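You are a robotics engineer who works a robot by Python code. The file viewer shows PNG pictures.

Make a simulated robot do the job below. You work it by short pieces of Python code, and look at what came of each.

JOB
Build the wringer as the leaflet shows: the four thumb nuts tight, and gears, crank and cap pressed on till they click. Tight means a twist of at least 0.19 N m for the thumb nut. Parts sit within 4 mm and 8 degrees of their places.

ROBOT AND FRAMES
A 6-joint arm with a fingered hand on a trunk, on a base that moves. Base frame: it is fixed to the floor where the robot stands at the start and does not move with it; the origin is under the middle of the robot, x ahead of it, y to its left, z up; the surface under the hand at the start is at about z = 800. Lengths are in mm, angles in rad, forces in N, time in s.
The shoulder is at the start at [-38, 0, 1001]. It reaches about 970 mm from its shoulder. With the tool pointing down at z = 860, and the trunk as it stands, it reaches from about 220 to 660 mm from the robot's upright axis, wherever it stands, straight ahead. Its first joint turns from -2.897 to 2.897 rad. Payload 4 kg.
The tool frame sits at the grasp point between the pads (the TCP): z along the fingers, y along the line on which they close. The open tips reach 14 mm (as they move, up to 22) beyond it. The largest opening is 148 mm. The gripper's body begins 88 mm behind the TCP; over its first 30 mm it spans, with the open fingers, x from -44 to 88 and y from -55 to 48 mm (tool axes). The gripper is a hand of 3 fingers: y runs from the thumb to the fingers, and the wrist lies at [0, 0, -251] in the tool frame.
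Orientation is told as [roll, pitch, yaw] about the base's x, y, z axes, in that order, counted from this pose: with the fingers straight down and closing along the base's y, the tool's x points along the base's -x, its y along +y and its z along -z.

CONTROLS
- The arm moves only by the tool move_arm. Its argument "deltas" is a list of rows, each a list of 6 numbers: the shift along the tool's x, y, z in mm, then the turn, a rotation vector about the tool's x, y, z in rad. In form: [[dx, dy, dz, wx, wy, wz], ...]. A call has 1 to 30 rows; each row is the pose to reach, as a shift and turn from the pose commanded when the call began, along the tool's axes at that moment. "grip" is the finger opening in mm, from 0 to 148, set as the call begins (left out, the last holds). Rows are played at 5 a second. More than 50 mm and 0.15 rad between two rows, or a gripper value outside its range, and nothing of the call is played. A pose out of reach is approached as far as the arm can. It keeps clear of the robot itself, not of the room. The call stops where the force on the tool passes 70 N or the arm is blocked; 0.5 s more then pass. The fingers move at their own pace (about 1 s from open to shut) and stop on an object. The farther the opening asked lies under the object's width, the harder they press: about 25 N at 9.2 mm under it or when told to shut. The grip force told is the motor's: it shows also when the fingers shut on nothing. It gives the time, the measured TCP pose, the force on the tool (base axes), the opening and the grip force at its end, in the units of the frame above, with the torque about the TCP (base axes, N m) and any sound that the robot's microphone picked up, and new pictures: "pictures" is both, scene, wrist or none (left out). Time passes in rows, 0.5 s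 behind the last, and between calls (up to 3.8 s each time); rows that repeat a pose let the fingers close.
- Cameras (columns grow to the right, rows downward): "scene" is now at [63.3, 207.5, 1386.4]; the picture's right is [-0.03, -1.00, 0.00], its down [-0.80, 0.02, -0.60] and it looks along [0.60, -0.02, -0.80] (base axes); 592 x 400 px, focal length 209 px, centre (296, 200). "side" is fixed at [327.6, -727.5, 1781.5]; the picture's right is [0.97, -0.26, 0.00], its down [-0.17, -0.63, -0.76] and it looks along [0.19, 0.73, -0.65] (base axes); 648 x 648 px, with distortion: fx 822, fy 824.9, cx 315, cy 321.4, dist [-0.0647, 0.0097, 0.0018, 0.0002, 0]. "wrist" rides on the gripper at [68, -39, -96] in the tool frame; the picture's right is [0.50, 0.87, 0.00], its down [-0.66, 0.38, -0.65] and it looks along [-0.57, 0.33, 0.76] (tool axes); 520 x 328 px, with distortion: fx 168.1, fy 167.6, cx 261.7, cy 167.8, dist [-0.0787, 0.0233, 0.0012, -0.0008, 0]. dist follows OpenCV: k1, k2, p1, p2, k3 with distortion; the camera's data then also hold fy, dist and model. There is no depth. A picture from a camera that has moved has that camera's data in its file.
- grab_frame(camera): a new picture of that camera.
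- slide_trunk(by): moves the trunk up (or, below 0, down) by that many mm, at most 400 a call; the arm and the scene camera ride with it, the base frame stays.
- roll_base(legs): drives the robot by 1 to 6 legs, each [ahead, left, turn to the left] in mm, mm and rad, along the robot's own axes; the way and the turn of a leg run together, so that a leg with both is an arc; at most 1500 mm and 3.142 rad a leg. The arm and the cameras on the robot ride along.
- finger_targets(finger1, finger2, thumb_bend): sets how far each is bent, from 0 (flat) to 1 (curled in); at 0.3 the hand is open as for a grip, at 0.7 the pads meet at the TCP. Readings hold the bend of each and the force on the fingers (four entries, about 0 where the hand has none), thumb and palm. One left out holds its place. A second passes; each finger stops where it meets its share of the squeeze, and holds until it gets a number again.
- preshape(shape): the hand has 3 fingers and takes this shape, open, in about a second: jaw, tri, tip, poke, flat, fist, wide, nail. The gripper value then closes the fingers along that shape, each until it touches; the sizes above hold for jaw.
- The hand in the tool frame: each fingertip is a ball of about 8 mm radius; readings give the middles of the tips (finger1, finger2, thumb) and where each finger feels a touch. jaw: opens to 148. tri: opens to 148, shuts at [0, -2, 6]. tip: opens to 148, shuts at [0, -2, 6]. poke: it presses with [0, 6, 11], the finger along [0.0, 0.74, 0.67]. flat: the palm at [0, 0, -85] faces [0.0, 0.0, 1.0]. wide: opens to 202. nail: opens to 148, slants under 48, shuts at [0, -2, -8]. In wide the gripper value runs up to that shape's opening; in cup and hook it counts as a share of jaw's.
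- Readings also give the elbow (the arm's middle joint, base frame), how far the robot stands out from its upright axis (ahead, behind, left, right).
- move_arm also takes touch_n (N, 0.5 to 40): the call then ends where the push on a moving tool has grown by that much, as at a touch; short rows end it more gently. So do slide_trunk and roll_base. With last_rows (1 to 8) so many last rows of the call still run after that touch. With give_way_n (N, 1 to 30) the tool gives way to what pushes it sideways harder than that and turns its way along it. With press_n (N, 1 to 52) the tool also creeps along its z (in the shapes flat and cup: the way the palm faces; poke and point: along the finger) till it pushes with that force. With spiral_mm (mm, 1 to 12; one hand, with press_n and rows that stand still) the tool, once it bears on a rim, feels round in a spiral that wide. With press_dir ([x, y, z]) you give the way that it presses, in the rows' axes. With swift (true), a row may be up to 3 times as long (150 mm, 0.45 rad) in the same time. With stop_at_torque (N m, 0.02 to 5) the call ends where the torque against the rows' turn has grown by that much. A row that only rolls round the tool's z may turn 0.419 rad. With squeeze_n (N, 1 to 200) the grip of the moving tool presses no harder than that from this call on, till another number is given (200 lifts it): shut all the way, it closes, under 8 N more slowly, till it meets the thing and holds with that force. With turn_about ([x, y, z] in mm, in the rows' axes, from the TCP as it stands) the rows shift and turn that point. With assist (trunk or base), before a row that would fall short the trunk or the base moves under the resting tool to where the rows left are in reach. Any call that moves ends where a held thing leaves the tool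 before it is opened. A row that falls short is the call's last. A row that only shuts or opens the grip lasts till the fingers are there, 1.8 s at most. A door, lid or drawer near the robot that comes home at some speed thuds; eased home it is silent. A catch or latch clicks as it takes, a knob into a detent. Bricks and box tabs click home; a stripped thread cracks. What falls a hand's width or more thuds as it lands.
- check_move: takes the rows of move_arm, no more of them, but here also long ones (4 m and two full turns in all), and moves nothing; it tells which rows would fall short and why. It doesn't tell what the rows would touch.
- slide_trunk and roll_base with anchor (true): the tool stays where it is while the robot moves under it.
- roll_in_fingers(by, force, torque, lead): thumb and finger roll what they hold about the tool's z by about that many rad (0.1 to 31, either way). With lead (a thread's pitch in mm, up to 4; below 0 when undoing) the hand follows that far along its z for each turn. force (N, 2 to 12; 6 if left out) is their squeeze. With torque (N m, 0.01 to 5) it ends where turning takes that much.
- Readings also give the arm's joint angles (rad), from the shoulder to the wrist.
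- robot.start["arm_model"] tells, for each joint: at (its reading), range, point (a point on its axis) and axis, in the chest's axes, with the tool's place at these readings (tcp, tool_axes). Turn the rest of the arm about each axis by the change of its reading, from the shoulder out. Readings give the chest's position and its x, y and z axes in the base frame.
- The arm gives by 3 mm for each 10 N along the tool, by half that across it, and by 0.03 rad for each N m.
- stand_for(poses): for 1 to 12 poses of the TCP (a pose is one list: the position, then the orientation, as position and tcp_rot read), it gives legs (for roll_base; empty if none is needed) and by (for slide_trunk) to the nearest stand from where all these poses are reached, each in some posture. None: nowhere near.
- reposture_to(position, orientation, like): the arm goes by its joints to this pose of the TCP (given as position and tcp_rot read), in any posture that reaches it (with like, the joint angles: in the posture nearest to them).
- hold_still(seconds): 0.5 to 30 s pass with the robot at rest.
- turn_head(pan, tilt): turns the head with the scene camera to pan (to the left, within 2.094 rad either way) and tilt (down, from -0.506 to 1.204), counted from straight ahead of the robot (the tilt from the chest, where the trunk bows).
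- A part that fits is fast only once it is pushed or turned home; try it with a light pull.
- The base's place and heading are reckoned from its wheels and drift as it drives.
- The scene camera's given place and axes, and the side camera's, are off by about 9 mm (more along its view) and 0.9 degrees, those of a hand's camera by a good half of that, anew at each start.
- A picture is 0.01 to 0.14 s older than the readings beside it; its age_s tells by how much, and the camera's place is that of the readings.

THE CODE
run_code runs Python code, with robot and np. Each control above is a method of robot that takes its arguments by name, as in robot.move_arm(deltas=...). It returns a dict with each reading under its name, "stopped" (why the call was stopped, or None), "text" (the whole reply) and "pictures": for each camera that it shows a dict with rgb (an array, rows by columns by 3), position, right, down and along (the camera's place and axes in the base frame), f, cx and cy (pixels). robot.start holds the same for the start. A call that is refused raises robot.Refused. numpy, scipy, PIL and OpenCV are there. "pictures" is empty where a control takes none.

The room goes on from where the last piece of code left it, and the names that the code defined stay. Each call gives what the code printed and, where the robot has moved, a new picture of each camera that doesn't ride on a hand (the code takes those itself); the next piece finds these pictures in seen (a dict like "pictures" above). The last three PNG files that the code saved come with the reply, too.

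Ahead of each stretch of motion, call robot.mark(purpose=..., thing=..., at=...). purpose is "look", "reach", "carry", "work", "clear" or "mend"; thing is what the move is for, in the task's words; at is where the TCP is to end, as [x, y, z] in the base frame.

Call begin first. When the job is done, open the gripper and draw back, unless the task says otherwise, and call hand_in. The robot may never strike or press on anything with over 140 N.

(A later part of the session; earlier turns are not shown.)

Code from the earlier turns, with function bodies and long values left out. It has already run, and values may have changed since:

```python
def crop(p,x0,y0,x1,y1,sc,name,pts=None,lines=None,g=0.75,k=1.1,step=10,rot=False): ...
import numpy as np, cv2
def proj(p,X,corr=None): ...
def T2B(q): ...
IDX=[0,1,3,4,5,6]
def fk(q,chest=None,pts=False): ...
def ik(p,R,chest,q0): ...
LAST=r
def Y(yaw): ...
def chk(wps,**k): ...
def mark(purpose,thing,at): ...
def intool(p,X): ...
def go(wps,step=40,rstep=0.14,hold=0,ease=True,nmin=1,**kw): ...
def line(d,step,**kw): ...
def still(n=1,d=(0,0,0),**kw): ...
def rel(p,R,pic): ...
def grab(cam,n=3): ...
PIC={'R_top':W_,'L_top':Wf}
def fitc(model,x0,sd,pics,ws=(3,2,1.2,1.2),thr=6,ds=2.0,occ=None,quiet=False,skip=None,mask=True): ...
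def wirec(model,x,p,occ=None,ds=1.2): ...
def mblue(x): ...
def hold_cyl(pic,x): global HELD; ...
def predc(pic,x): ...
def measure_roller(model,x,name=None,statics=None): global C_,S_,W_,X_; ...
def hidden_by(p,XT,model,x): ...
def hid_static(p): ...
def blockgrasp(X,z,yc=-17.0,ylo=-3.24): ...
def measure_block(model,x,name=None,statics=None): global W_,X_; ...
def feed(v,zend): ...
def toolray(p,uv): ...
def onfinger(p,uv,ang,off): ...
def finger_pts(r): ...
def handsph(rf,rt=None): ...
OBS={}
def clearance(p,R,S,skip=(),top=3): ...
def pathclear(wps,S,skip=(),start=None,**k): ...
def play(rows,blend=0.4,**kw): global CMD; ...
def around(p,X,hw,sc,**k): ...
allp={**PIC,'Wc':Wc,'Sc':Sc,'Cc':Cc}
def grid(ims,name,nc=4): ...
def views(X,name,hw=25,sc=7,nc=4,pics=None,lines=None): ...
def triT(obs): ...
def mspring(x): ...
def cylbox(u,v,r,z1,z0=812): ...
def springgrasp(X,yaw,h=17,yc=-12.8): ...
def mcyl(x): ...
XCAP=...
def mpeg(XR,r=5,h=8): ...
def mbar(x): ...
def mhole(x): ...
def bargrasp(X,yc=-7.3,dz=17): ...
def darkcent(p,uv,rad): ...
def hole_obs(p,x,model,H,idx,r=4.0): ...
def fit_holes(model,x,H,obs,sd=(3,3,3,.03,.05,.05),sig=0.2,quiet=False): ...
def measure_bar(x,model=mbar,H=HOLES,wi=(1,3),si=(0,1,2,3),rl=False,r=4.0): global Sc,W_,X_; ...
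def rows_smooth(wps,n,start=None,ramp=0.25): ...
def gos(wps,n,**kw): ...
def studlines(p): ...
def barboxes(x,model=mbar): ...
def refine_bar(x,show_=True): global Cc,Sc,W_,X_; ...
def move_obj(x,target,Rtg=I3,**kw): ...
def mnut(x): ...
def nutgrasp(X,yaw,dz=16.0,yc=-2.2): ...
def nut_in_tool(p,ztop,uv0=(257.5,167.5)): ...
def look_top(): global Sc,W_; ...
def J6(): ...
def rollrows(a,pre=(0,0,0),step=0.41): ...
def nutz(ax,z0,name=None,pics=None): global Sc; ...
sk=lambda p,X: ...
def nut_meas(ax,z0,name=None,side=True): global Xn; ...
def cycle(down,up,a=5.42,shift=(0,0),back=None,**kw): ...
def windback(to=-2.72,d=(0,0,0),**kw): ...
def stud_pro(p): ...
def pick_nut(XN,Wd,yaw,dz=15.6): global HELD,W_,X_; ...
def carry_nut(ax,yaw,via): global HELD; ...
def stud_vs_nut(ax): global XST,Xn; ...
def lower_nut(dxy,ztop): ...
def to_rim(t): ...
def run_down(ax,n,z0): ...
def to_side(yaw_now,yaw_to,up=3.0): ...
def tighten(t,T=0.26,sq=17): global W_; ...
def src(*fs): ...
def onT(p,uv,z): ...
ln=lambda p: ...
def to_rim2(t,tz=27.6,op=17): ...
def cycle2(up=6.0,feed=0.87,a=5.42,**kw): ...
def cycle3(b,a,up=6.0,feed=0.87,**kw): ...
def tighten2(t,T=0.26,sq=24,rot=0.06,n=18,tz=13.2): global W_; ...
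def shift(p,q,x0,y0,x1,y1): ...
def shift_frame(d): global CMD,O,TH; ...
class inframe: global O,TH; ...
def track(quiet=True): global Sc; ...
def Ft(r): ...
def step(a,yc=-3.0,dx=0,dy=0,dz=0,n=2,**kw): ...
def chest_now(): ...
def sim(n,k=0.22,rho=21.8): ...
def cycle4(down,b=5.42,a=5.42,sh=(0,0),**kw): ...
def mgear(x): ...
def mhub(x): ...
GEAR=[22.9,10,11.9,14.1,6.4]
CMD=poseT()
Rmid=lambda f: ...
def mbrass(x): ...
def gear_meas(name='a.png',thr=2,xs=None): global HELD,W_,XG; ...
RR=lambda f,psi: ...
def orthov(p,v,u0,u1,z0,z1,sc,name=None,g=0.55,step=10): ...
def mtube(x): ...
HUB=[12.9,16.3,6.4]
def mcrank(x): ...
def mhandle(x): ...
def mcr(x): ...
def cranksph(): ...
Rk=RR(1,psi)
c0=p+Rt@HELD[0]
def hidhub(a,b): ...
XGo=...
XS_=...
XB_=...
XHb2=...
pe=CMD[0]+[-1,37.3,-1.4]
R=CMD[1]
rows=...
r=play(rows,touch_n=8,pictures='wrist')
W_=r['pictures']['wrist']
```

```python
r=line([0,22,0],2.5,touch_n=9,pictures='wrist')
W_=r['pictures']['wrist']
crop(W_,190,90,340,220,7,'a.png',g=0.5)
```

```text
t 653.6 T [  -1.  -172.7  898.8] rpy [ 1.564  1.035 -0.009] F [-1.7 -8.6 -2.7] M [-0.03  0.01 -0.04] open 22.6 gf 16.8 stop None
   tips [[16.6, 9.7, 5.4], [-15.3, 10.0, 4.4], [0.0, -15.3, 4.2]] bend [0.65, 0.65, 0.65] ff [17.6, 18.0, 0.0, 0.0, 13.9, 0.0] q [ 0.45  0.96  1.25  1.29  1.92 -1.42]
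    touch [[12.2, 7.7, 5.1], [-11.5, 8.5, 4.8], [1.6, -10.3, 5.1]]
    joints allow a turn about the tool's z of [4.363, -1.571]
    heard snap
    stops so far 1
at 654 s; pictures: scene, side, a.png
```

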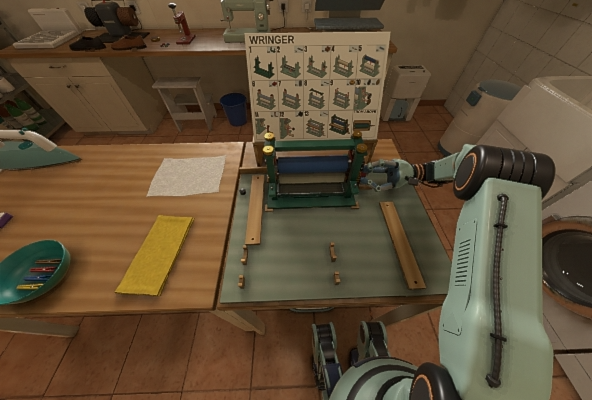

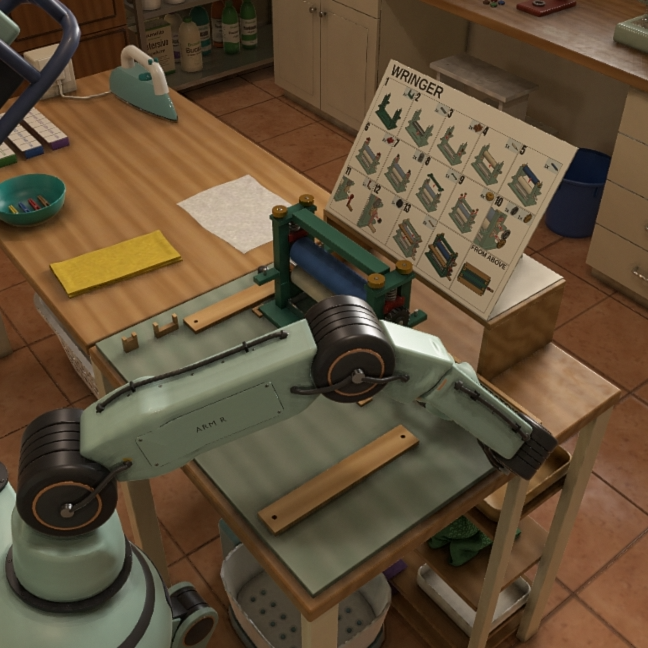

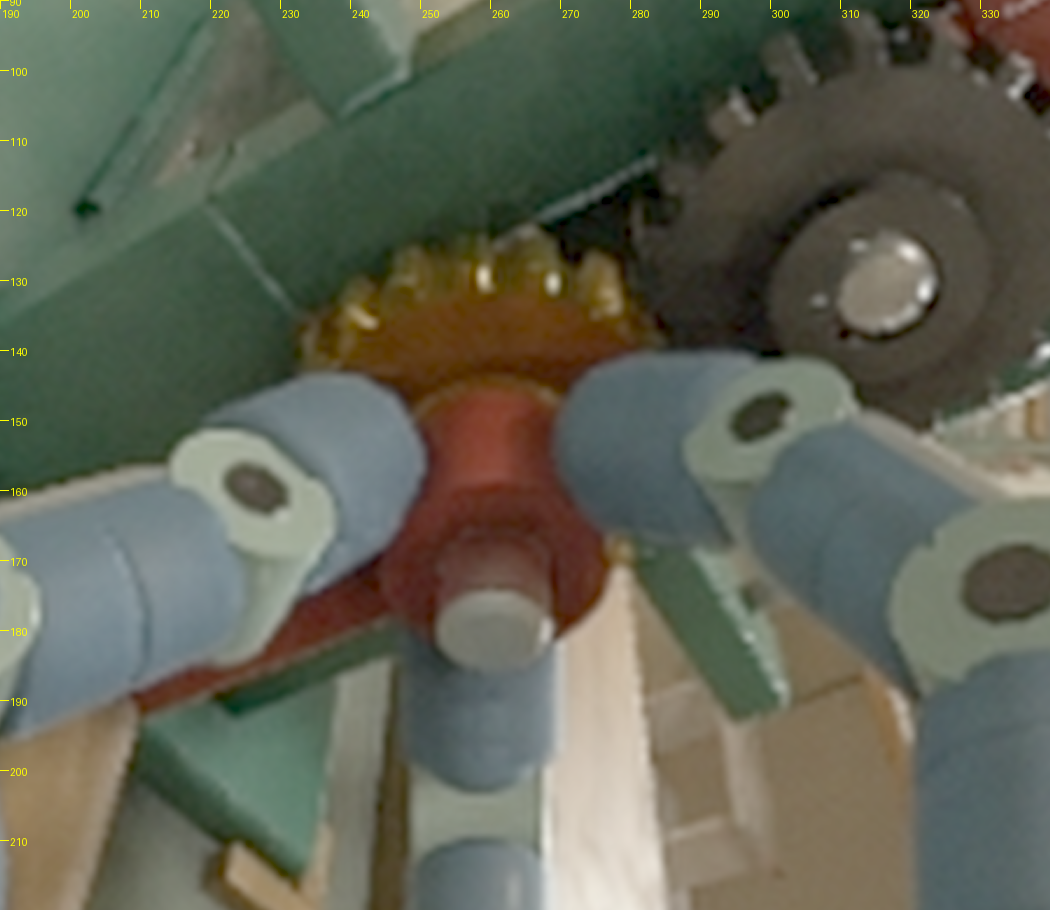

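```python
print(CMD[0])
R=CMD[1]
r=play([np.r_[R.T@np.array([0,d,0]),0,0,0] for d in (-3,-6,-8.5,-8.5,-8.5)],pictures='wrist')
W_=r['pictures']['wrist']
crop(W_,190,90,340,220,7,'a.png',g=0.5)
```

```text
[  -1.33905823 -167.37969168  899.472     ]
t 654.6 T [  -2.  -174.3  898.4] rpy [ 1.56   1.035 -0.006] F [ 0.2  5.7 -1.6] M [ 0.02  0.04 -0.04] open 22.6 gf 17.2 stop None
   tips [[16.6, 9.7, 5.4], [-15.3, 10.0, 4.4], [0.3, -16.1, 4.9]] bend [0.64, 0.65, 0.65] ff [16.6, 17.2, 0.1, 0.0, 11.2, 0.0] q [ 0.45  0.96  1.24  1.29  1.93 -1.42]
    mean force [-1.37, 4.5, -1.61]
    touch [[11.9, 9.4, 4.8], [-10.7, 9.0, 5.4], [0.8, -9.3, 5.1]]
    joints allow a turn about the tool's z of [4.363, -1.571]
    stops so far 1
at 655 s; pictures: scene, side, a.png
```

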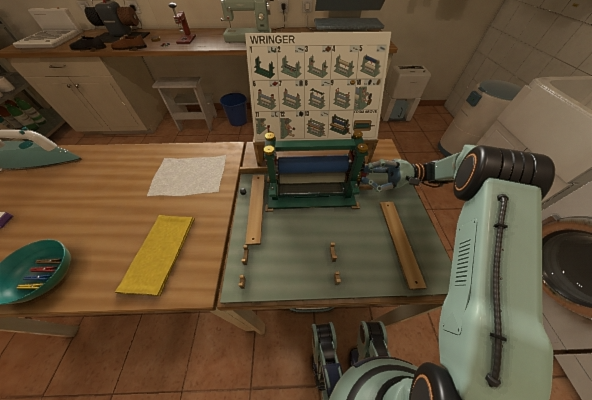

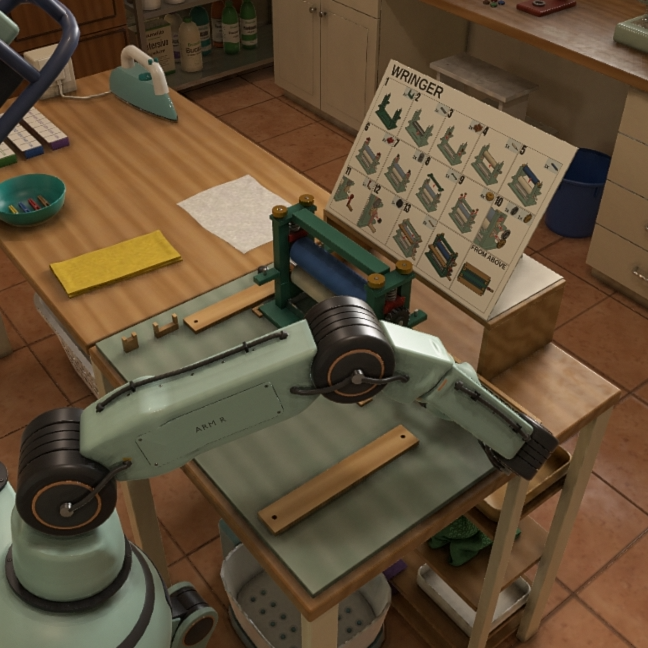

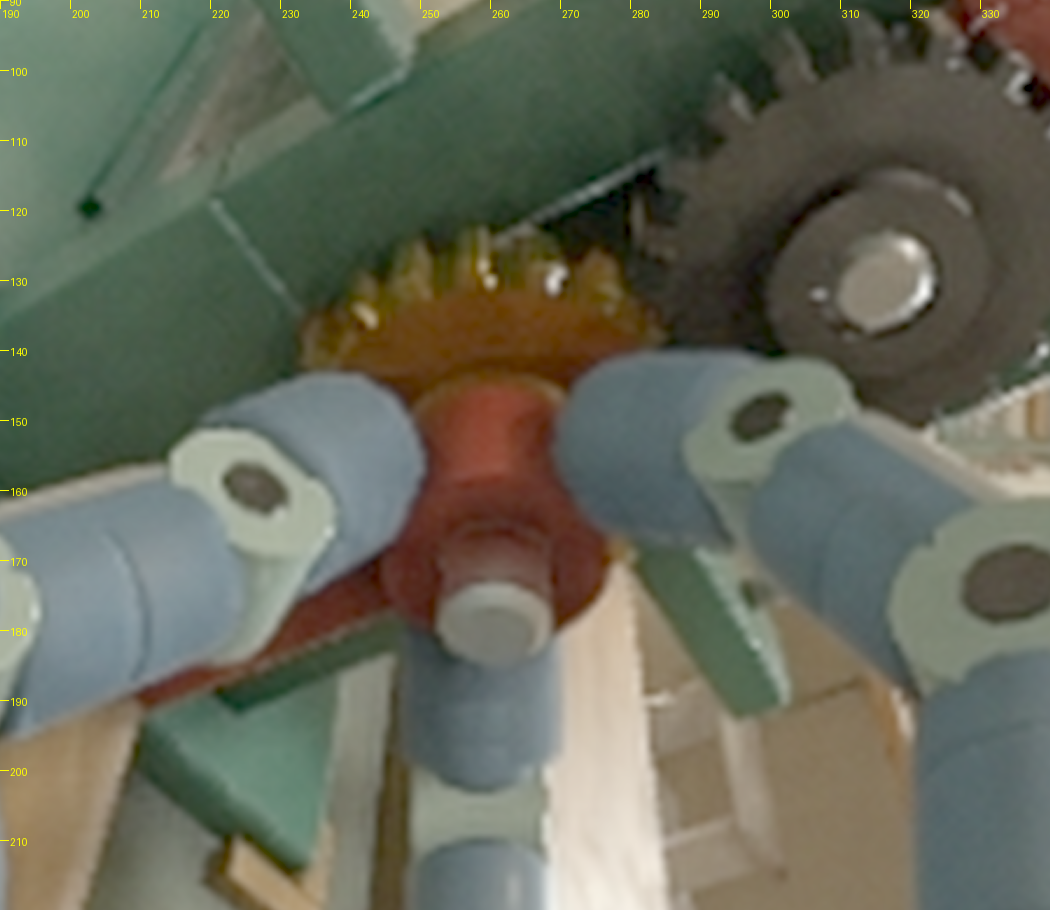

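```python
OBS['hub']=np.array([[-12,-174,885],[14,-157,912]]); OBS['arm']=np.array([[-9,-165,822],[11,-157,890]]); OBS['handle']=np.array([[-9,-218,822],[11,-164,842]])
OBS.pop('n1',None)
ps=-1.032; S40=handsph(28)
p0=np.array([-1.5,-174,898.5])
wpA=[(p0+[0,-20,0],Rk),(p0+[0,-40,6],Rk),([-8,-232,960],RR(.85,ps)),([-25,-205,1055],RR(.5,ps)),([-35,-70,1092],RR(.15,ps)),([-25,130,1088],Y(ps)),([2,228,1025],Y(ps)),([7.4,240.5,872],Y(ps))]
print(pathclear(wpA,S40,skip=('shaftL','hub','gearL','gearU'),step=45,rstep=.14))
print(pathclear(wpA[1:],S40,start=wpA[0],step=45,rstep=.14))
chk(wpA,step=45,rstep=.14,start=CMD)
```

```text
(23, [(20.3, 'arm', [-2.0, -197.0, 899.0]), (34.0, 'nutNL', [-14.0, 181.0, 1071.0]), (34.3, 'nutNR', [-34.0, -120.0, 1087.0])], (36.0, 'cap', [7.0, 240.0, 872.0]))
(23, [(18.9, 'shaftL', [-2.0, -214.0, 905.0]), (33.0, 'nutNR', [-32.0, -149.0, 1081.0]), (34.6, 'shaftL', [-4.0, -228.0, 934.0])], (36.0, 'cap', [7.0, 240.0, 872.0]))
23 would fall short: row 18, 19 (row 18: the arm is stretched; short by 12.0 mm and 0.0 rad; another posture of the arm reaches the last pose; with assist the robot looks for a place from which the rows are in reach)
fingertips at the last pose, as now bent (base frame): [[557.0, 585.0, 867.0], [583.0, 566.0, 867.0], [554.0, 555.0, 867.0]]
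at 655 s; pictures: scene, side
```

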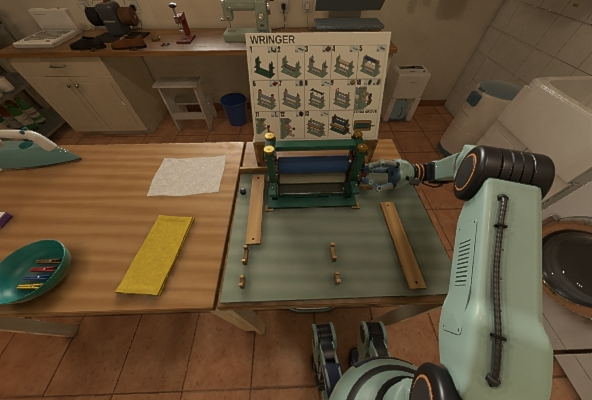

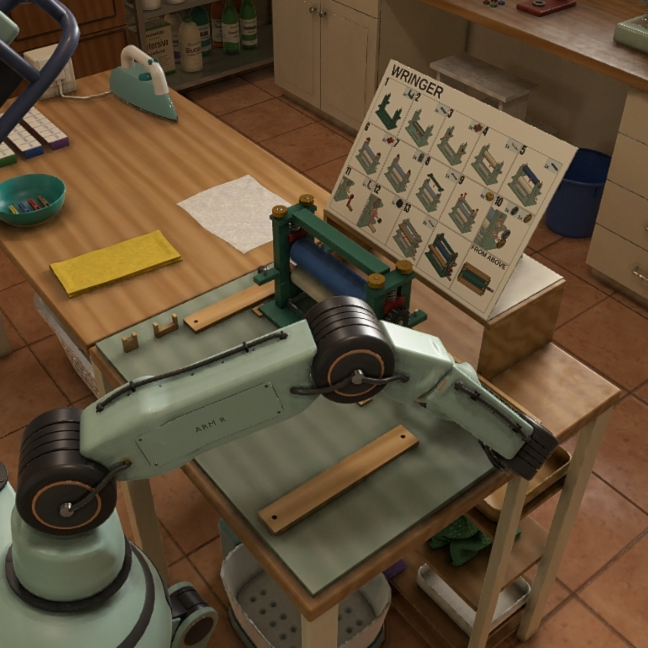

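```python
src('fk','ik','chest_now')
wpA=[(p0+[0,-20,0],Rk),(p0+[0,-40,6],Rk),([-10,-232,960],RR(.85,ps)),([-35,-205,1050],RR(.5,ps)),([-70,-70,1080],RR(.15,ps)),([-85,110,1068],Y(ps)),([-40,215,990],Y(ps)),([7.4,240.5,872],Y(ps))]
print(pathclear(wpA[1:],S40,start=wpA[0],step=45,rstep=.14))
chk(wpA,step=45,rstep=.14,start=CMD)
print(robot.start['arm_model'])
```

```text
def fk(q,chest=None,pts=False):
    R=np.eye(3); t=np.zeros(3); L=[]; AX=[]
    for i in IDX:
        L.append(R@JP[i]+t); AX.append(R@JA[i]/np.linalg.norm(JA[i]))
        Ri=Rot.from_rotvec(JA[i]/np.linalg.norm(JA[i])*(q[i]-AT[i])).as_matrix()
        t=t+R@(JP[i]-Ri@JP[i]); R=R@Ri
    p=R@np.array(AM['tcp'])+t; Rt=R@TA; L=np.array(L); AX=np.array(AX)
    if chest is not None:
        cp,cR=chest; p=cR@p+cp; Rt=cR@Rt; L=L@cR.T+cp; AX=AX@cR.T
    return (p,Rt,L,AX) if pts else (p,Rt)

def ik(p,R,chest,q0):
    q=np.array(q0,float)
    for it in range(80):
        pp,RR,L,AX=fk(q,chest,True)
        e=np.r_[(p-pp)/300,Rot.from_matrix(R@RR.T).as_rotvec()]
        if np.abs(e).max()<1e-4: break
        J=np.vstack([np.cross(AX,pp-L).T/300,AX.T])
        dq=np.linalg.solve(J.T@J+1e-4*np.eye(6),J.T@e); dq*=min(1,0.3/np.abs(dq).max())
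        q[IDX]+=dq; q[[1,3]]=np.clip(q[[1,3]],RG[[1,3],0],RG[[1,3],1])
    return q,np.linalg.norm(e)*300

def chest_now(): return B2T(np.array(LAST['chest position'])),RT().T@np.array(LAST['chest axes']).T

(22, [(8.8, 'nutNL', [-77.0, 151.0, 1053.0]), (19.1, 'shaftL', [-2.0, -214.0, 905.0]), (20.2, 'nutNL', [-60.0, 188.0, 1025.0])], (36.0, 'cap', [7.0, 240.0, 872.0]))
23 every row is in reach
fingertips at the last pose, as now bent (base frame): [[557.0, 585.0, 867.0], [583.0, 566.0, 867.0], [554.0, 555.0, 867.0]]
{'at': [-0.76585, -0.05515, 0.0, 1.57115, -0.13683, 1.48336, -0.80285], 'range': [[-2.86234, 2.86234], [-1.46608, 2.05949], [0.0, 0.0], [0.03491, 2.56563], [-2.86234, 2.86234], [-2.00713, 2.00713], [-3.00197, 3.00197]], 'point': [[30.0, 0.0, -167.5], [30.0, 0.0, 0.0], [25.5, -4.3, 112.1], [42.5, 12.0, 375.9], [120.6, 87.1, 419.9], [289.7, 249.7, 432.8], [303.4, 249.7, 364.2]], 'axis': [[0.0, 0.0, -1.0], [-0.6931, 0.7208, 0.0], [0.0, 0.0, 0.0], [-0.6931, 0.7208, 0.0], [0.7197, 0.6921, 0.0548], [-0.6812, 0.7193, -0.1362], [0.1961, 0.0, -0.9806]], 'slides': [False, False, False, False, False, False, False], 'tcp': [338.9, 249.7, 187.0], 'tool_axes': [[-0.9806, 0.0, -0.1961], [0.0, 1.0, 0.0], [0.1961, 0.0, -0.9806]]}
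at 655 s; pictures: scene, side
```

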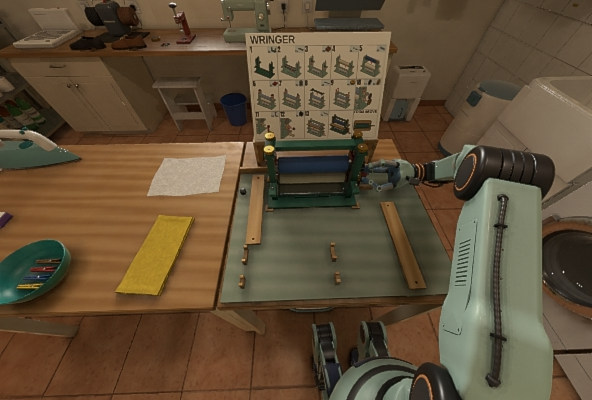

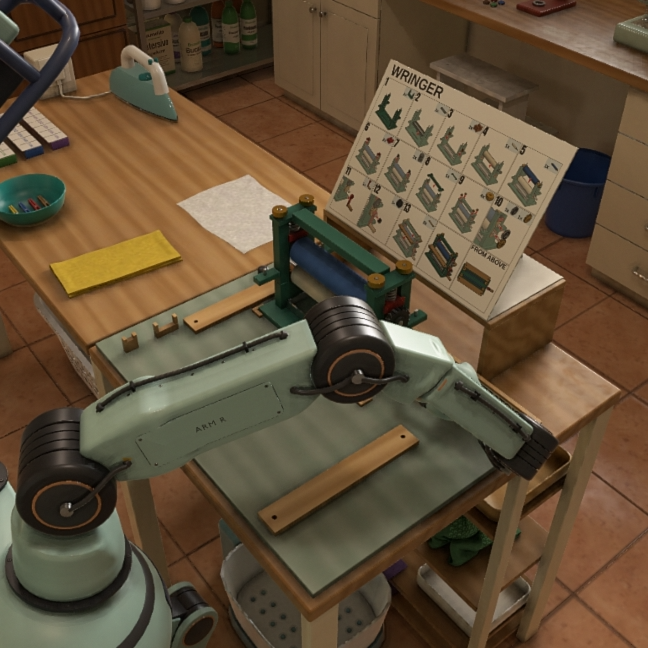

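```python
wpA=[(p0+[0,-20,0],Rk),(p0+[0,-40,6],Rk),([-10,-232,960],RR(.85,ps)),([-35,-205,1050],RR(.5,ps)),([-70,-70,1082],RR(.15,ps)),([-95,120,1076],Y(ps)),([-55,235,1000],Y(ps)),([7.4,240.5,872],Y(ps))]
print(pathclear(wpA[1:],S40,start=wpA[0],step=45,rstep=.14))
chk(wpA,step=45,rstep=.14,start=CMD)
ch=chest_now(); q=np.array(LAST['joint angles'])
for w in wpA[1:]+[([7.4,240.5,827],Y(ps))]:
    q,e=ik(np.array(w[0],float),w[1],ch,q)
p,Rt,L,AX=fk(q,ch,True); print(q[IDX].round(2),e); print(L.round(0))
```

```text
(24, [(18.6, 'shaftL', [-2.0, -214.0, 904.0]), (23.5, 'nutNR', [-59.0, -125.0, 1077.0]), (29.3, 'nutNL', [-91.0, 155.0, 1067.0])], (36.0, 'cap', [7.0, 240.0, 872.0]))
25 every row is in reach
fingertips at the last pose, as now bent (base frame): [[557.0, 585.0, 867.0], [583.0, 566.0, 867.0], [554.0, 555.0, 867.0]]
[-0.63  0.91  0.81 -0.12  1.27  0.11] 0.030851551365858237
[[-592. -150.  836.]
 [-559. -150. 1000.]
 [-266.   37. 1146.]
 [-171.  104. 1148.]
 [   7.  241. 1078.]
 [   7.  241. 1008.]]
at 655 s; pictures: scene, side
```

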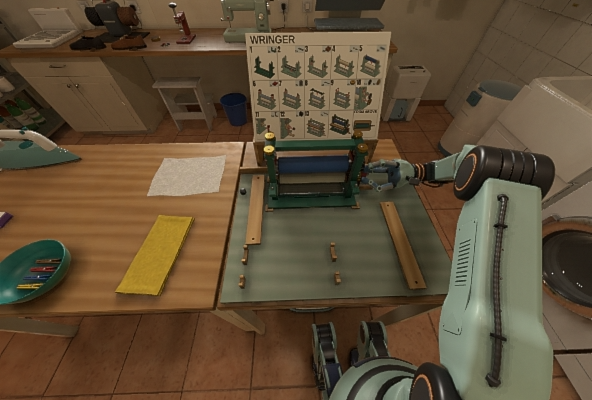

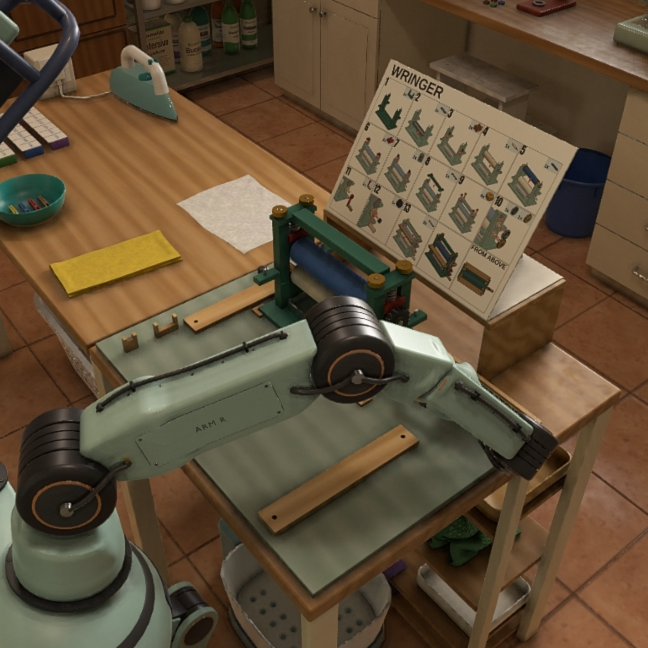

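```python
mark('clear','crank',p0+[0,-20,0])
r=still(2,d=(0,1.7,0),grip=40)
r=go([wpA[0]],step=12,ease=False,pictures='wrist'); PIC['cr_home']=allp['cr_home']=r['pictures']['wrist']
print(r['finger forces'])
if max(r['finger forces'])<1 and np.linalg.norm(r['contact_force'])<3:
    mark('reach','cap',wpA[-1][0])
    r=go(wpA[1:],step=45,rstep=.14)
    W_=grab('wrist'); PIC['cap_hover']=allp['cap_hover']=W_
    crop(W_,0,0,520,328,2,'c.png',g=0.7)
crop(PIC['cr_home'],160,80,360,240,5,'a.png',g=0.5)
```

```text
t 655.5 T [  -1.9 -176.4  899.1] rpy [ 1.56   1.035 -0.006] F [-0.2  0.2  0. ] M [0.02 0.01 0.01] open 39.7 gf 0.0 stop None
   tips [[24.2, 14.0, 6.1], [-23.5, 14.4, 5.5], [-0.4, -27.0, 5.1]] bend [0.59, 0.6, 0.59] ff [0.1, 0.0, 0.0, 0.1, 0.0, 0.0] q [ 0.45  0.96  1.24  1.29  1.93 -1.42]
    joints allow a turn about the tool's z of [4.363, -1.571]
    stops so far 1
t 656.3 T [  -1.8 -194.4  898.3] rpy [ 1.56   1.035 -0.006] F [-0.   0.7 -0.1] M [ 0.02 -0.03  0.  ] open 41.8 gf 0.1 stop None
   tips [[24.2, 14.0, 6.1], [-23.5, 14.4, 5.5], [-0.1, -28.3, 5.2]] bend [0.59, 0.59, 0.59] ff [0.0, 0.1, 0.1, 0.0, 0.1, 0.0] q [ 0.48  0.98  1.2   1.28  1.96 -1.4 ]
    joints allow a turn about the tool's z of [4.363, -1.571]
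    stops so far 1
[0.0, 0.1, 0.1, 0.0, 0.1, 0.0]
t 661.7 T [  9.1 241.5 874. ] rpy [ 0.003  0.005 -1.04 ] F [ 0.1 -0.3  0.5] M [-0.   -0.01  0.01] open 41.7 gf 0.0 stop None
   tips [[24.2, 14.0, 6.1], [-23.5, 14.4, 5.5], [-0.1, -28.3, 5.2]] bend [0.59, 0.59, 0.58] ff [0.0, 0.0, 0.1, 0.0, 0.1, 0.1] q [-0.63  0.88  0.72 -0.11  1.37  0.12]
    joints allow a turn about the tool's z of [2.793, -2.967]
    stops so far 1
at 662 s; pictures: scene, side, c.png, a.png
```

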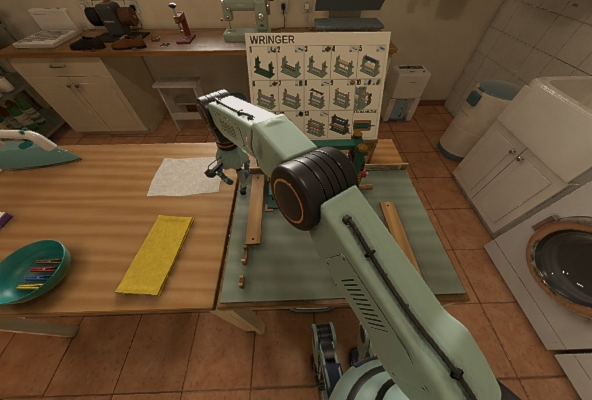

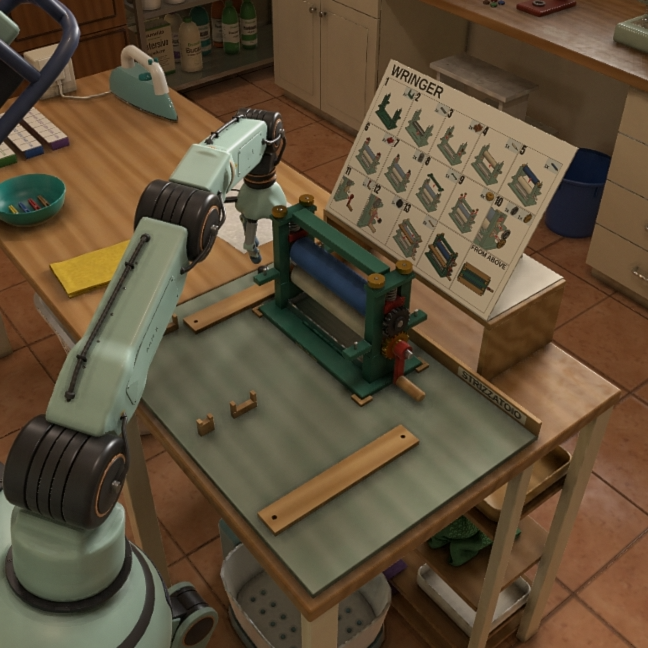

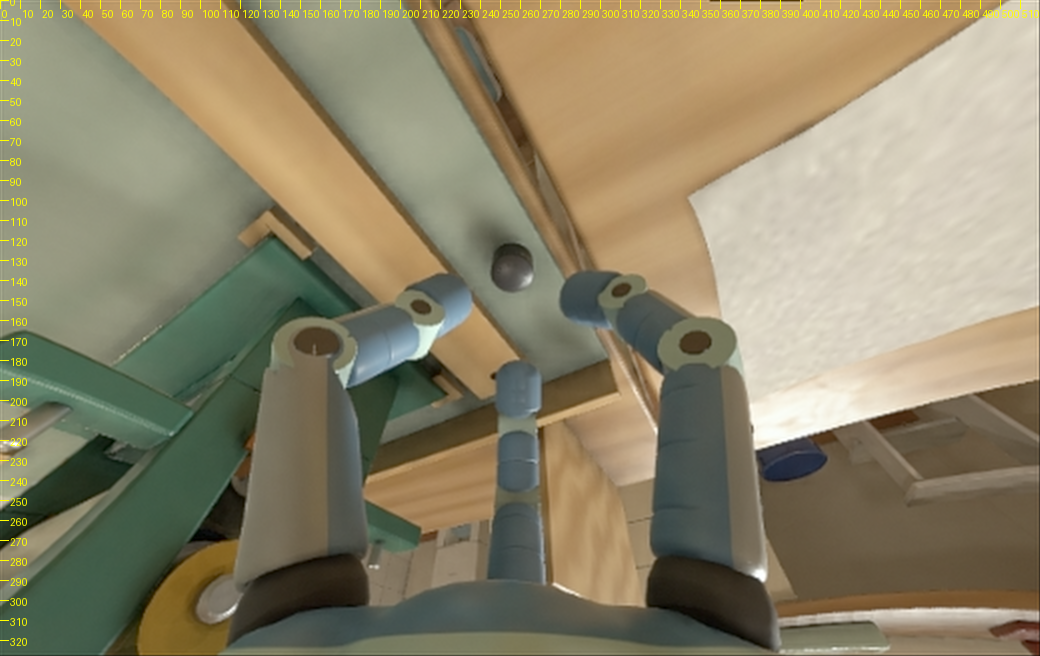

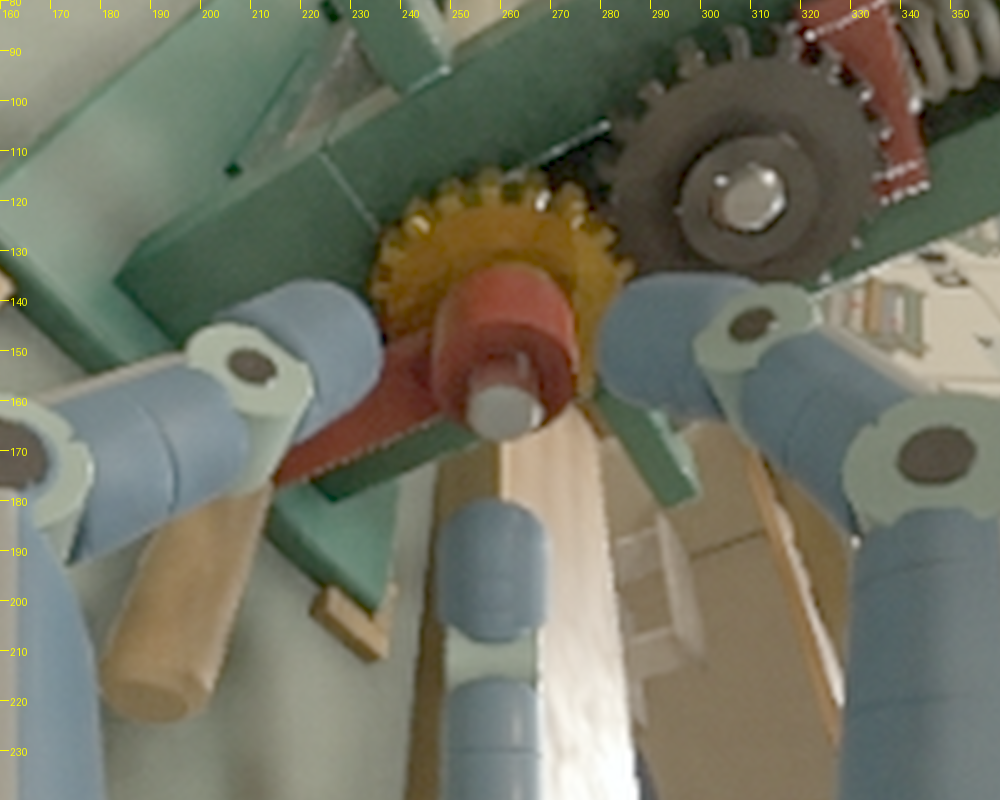

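```python
XC_=fitc(mcyl,XCAP,[4,4,0.01,0,0,0,0.5,1],[W_],ws=(4,3,2,1.2),ds=1,thr=4,quiet=True); print(XC_.round(2))
a=crop(W_,235,112,280,157,12,'a.png',g=0.45)
b=crop(W_,235,112,280,157,12,'b.png',g=0.45,lines=wirec(mcyl,XC_,W_))
SD=grab('side'); 
crop(SD,325,160,505,320,6,'c.png',g=0.7)
```

```text
[  4.87 240.97 812.     0.     0.     0.    10.61  13.24]
at 662 s; pictures: a.png, b.png, c.png
```

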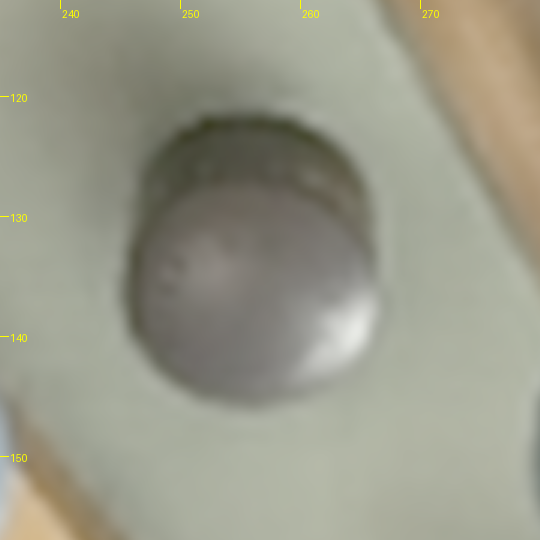

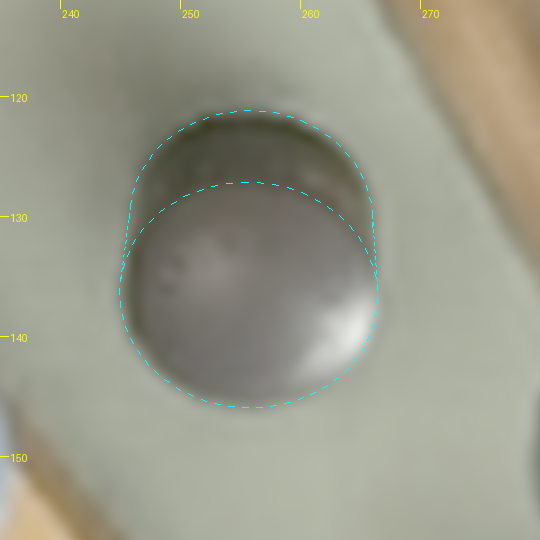

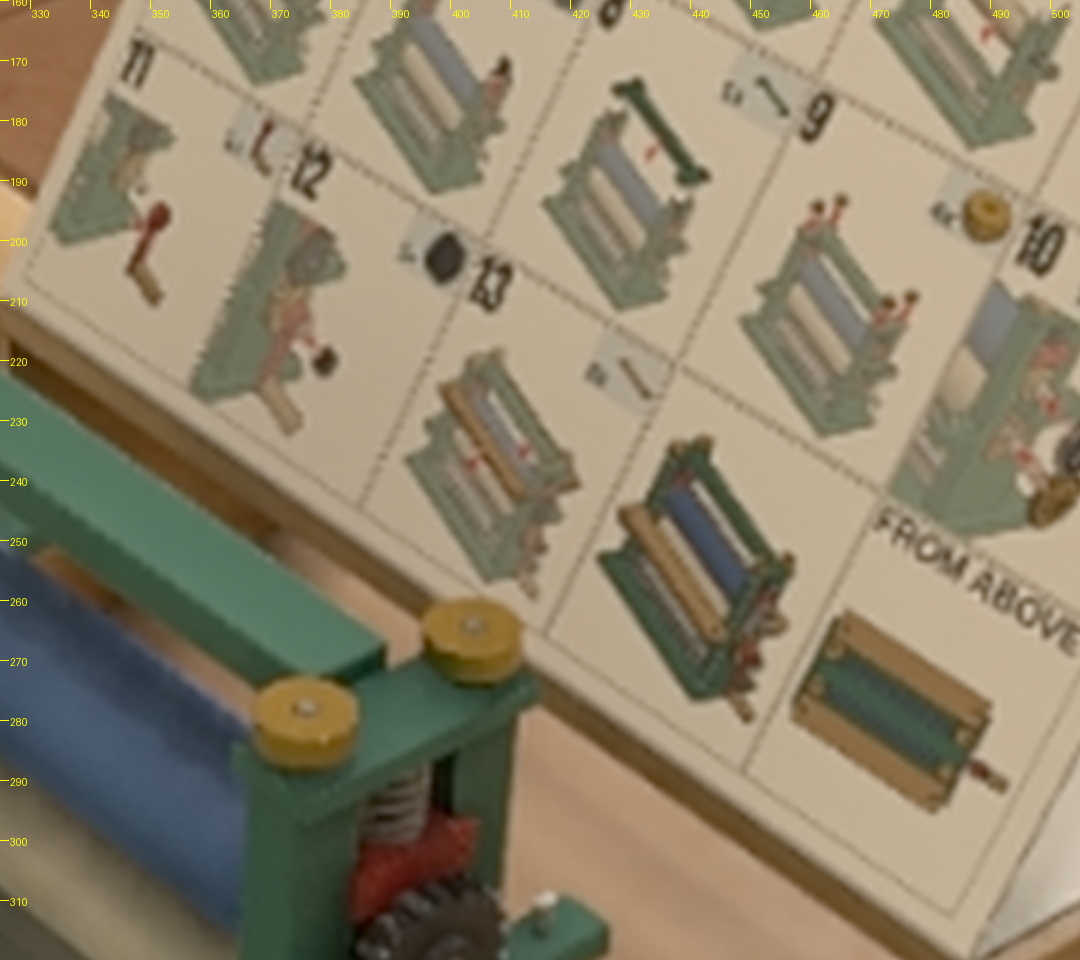

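```python
CAP=[10.3,13.0]
XC_[6:8]=CAP
pg,Rg=nutgrasp(XC_,ps,15.6,yc=-0.6)
mark('reach','cap',pg)
r=go([rel(pg+[0,0,16],Rg,W_)],step=16,ease=False)
W1=grab('wrist'); X1=fitc(mcyl,XC_,[3,3,0.01,0,0,0,0.3,0.5],[W1],ws=(4,3,2,1.2),ds=1,thr=4,quiet=True); print(X1.round(2),intool(W1,X1[:3]))
pg,Rg=nutgrasp(X1,ps,15.6,yc=-0.6)
r=go([rel(pg,Rg,W1)],step=4.5,ease=False,touch_n=3)
W_=grab('wrist'); X_=fitc(mcyl,X1,[3,3,0.01,0,0,0,0.3,0.5],[W_],ws=(4,3,2,1.2),ds=1,thr=4,quiet=True); print(X_.round(2),intool(W_,X_[:3]))
crop(W_,190,100,330,220,7,'a.png',g=0.55,lines=wirec(mcyl,X_,W_))
```

```text
t 662.4 T [  6.8 239.6 844.1] rpy [-0.003 -0.001 -1.028] F [-0.   0.4 -0.7] M [-0.02 -0.04  0.  ] open 41.7 gf 0.1 stop None
   tips [[24.2, 14.0, 6.1], [-23.5, 14.4, 5.5], [-0.1, -28.3, 5.2]] bend [0.59, 0.59, 0.58] ff [0.0, 0.0, 0.1, 0.0, 0.1, 0.0] q [-0.63  0.89  0.8  -0.12  1.3   0.11]
    joints allow a turn about the tool's z of [2.793, -2.967]
    stops so far 1
[  4.94 240.75 812.     0.     0.     0.    10.45  13.07] [ 0.99422447 -0.06018999 32.38409462]
t 663.6 T [  5.6 239.4 826.9] rpy [-0.004 -0.001 -1.028] F [-0.1  0.8  0.2] M [-0.02 -0.01  0.03] open 41.7 gf 0.0 stop None
   tips [[24.2, 14.0, 6.1], [-23.5, 14.4, 5.5], [-0.1, -28.3, 5.2]] bend [0.59, 0.59, 0.58] ff [0.1, 0.1, 0.0, 0.1, 0.0, 0.0] q [-0.63  0.91  0.81 -0.12  1.27  0.11]
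    joints allow a turn about the tool's z of [2.793, -3.142]
    stops so far 1
[  5.26 241.22 812.     0.     0.     0.    10.46  13.36] [-0.07822081 -0.82392791 15.35990514]
at 664 s; pictures: scene, side, a.png
```

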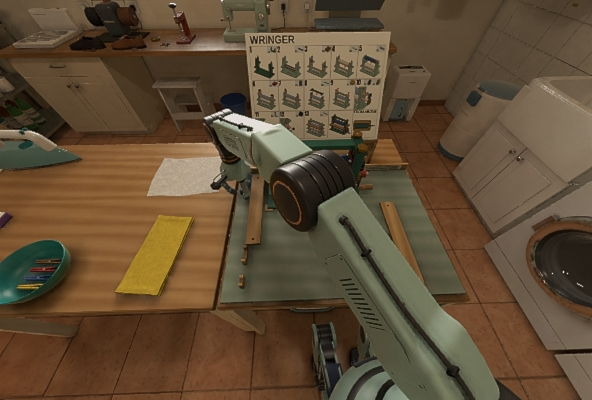

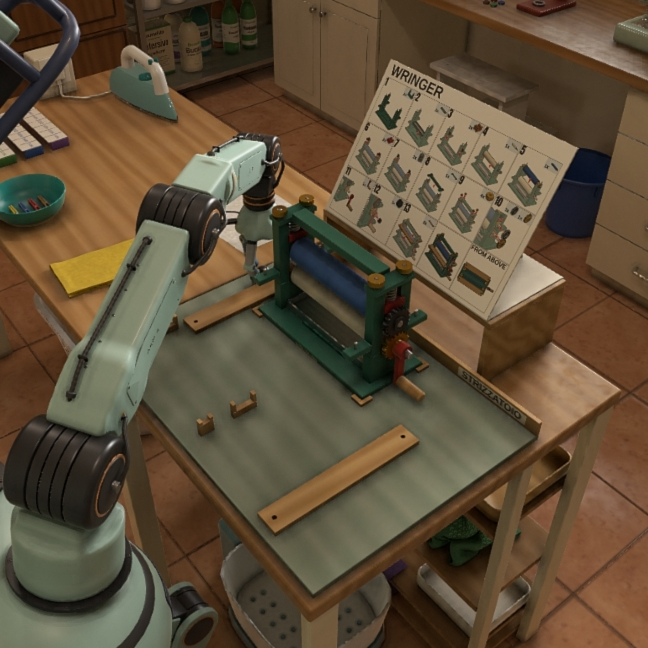

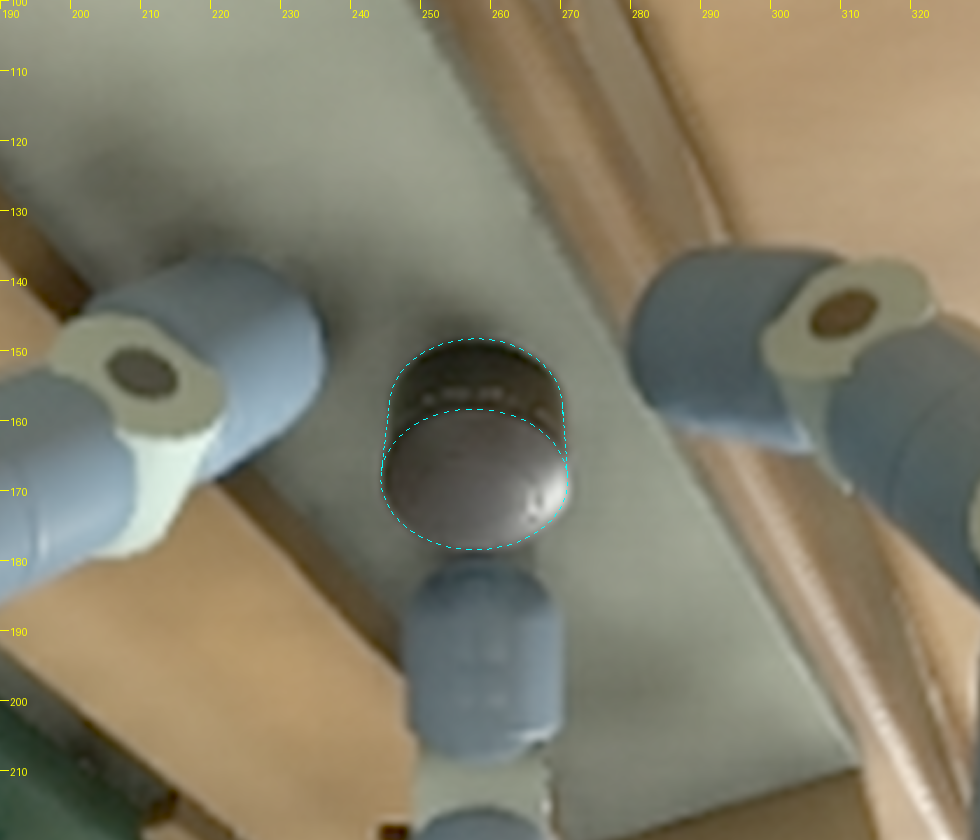

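```python
r=still(4,d=(0,0,-0.5),grip=4,squeeze_n=10)
W_=grab('wrist'); PIC['cap_grip']=allp['cap_grip']=W_
XCg=fitc(mcyl,X_,[2,2,0.01,0,0.01,0.01,0.01,0.01],[W_],ws=(3,2,1.2),ds=.7,thr=3,quiet=True); print(XCg.round(3),intool(W_,XCg[:3]))
crop(W_,215,125,305,205,11,'a.png',g=0.55,lines=wirec(mcyl,XCg,W_))
```

```text
t 665.4 T [  5.6 241.1 825.9] rpy [-0.001 -0.002 -1.037] F [-0.2 -0.7 -0.8] M [-0.02 -0.   -0.02] open 21.4 gf 9.8 stop None
   tips [[14.2, 7.7, 4.7], [-12.3, 8.8, 4.8], [0.6, -17.8, 3.6]] bend [0.66, 0.66, 0.64] ff [8.8, 8.3, 0.1, 0.0, 7.7, 0.0] q [-0.63  0.91  0.81 -0.12  1.26  0.12]
    mean force [0.2, -0.01, 0.16]
    touch [[9.3, 5.0, 4.9], [-8.8, 4.1, 4.0], [-0.8, -10.7, 4.1]]
    joints allow a turn about the tool's z of [2.793, -3.142]
    stops so far 1
[  3.169 241.387 812.      0.     -0.01   -0.021  10.466  13.356] [ 0.37177906 -1.8121372  14.4778937 ]
at 666 s; pictures: scene, side, a.png
```

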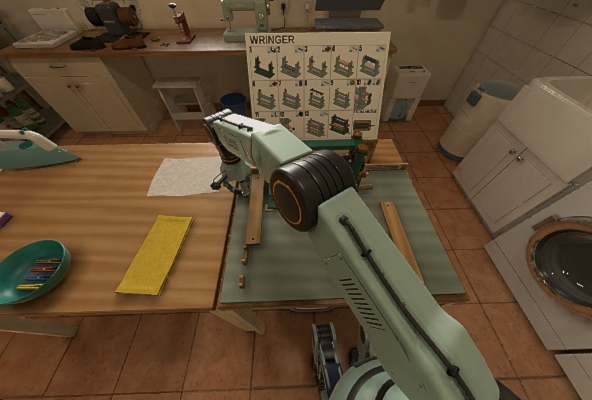

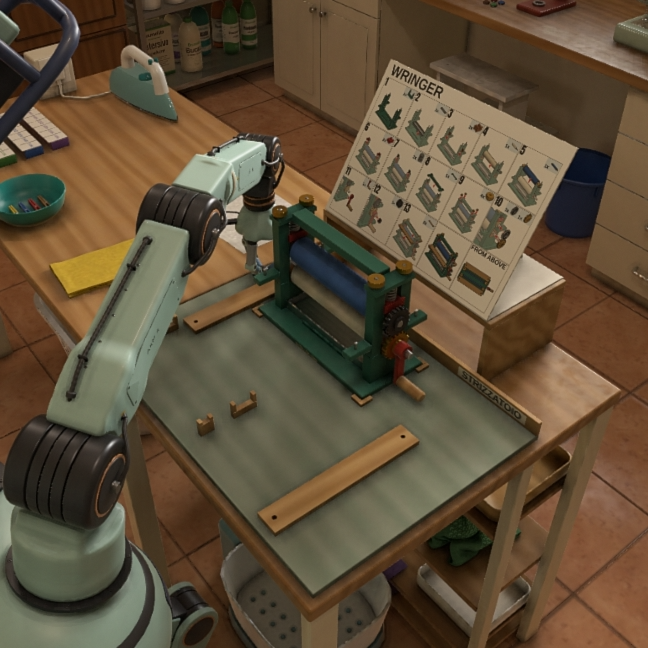

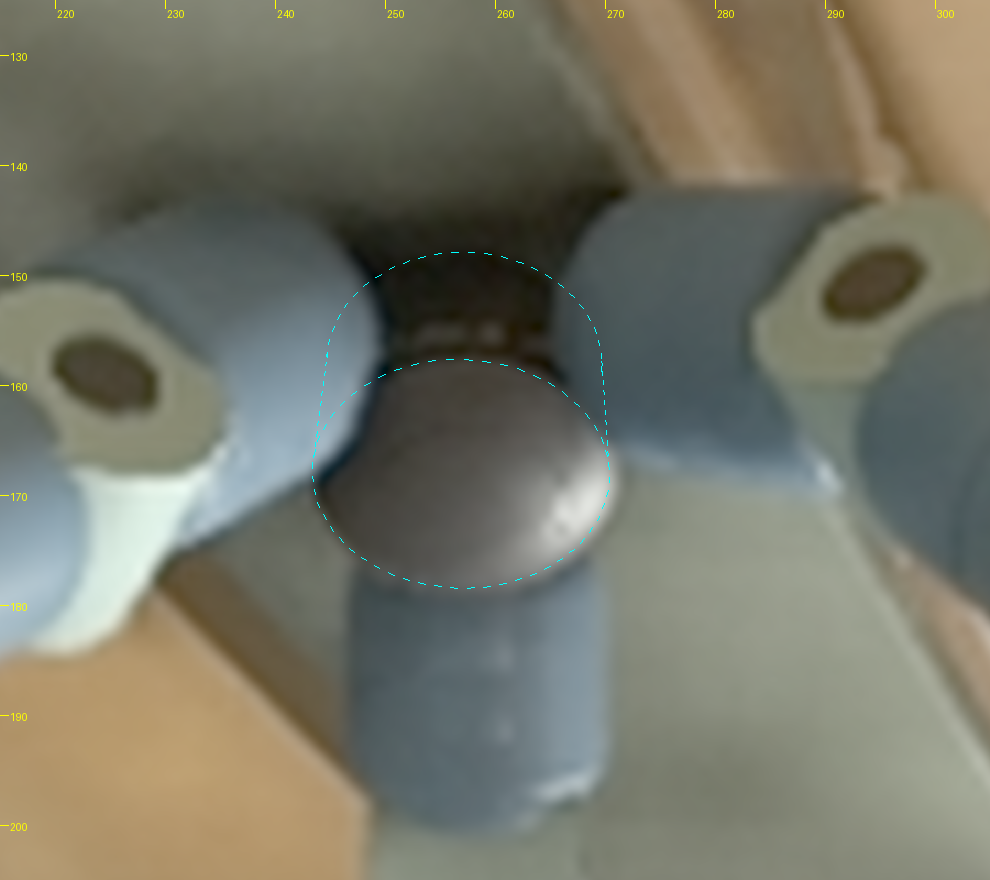

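```python
HELD=(np.array([0.1,-1.2,14.8]),Y(ps).T@np.eye(3))
OBS.pop('cap',None)
S22=np.vstack([handsph(19),[[0,0,8,12]]])
tgt=np.array([1.2,-196,898.3])-Rk@HELD[0]-np.array([2.3,-0.8,-1.6]); print(tgt)
wpB=[([4,240.5,850],Y(ps)),([0,240,890],Y(ps)),([-55,235,1000],Y(ps)),([-95,120,1076],Y(ps)),([-70,-70,1082],RR(.15,ps)),([-35,-205,1050],RR(.5,ps)),([-10,-232,960],RR(.85,ps)),(tgt+[0,-8,8],RR(.985,ps)),(tgt,Rk)]
print(pathclear(wpB,S22,skip=('mat',),step=45,rstep=.14))
chk(wpB,step=45,rstep=.14,start=CMD)
```

```text
[  -0.01869738 -210.          900.42989117]
(25, [(4.0, 'shaftL', [-0.0, -210.0, 900.0]), (13.6, 'shaftL', [-0.0, -219.0, 911.0]), (18.4, 'boardL', [4.0, 241.0, 846.0])], (4.0, 'shaftL', [-0.0, -210.0, 900.0]))
25 every row is in reach
fingertips at the last pose, as now bent (base frame): [[730.0, 156.0, 916.0], [743.0, 161.0, 893.0], [717.0, 150.0, 891.0]]
at 666 s; pictures: scene, side
```

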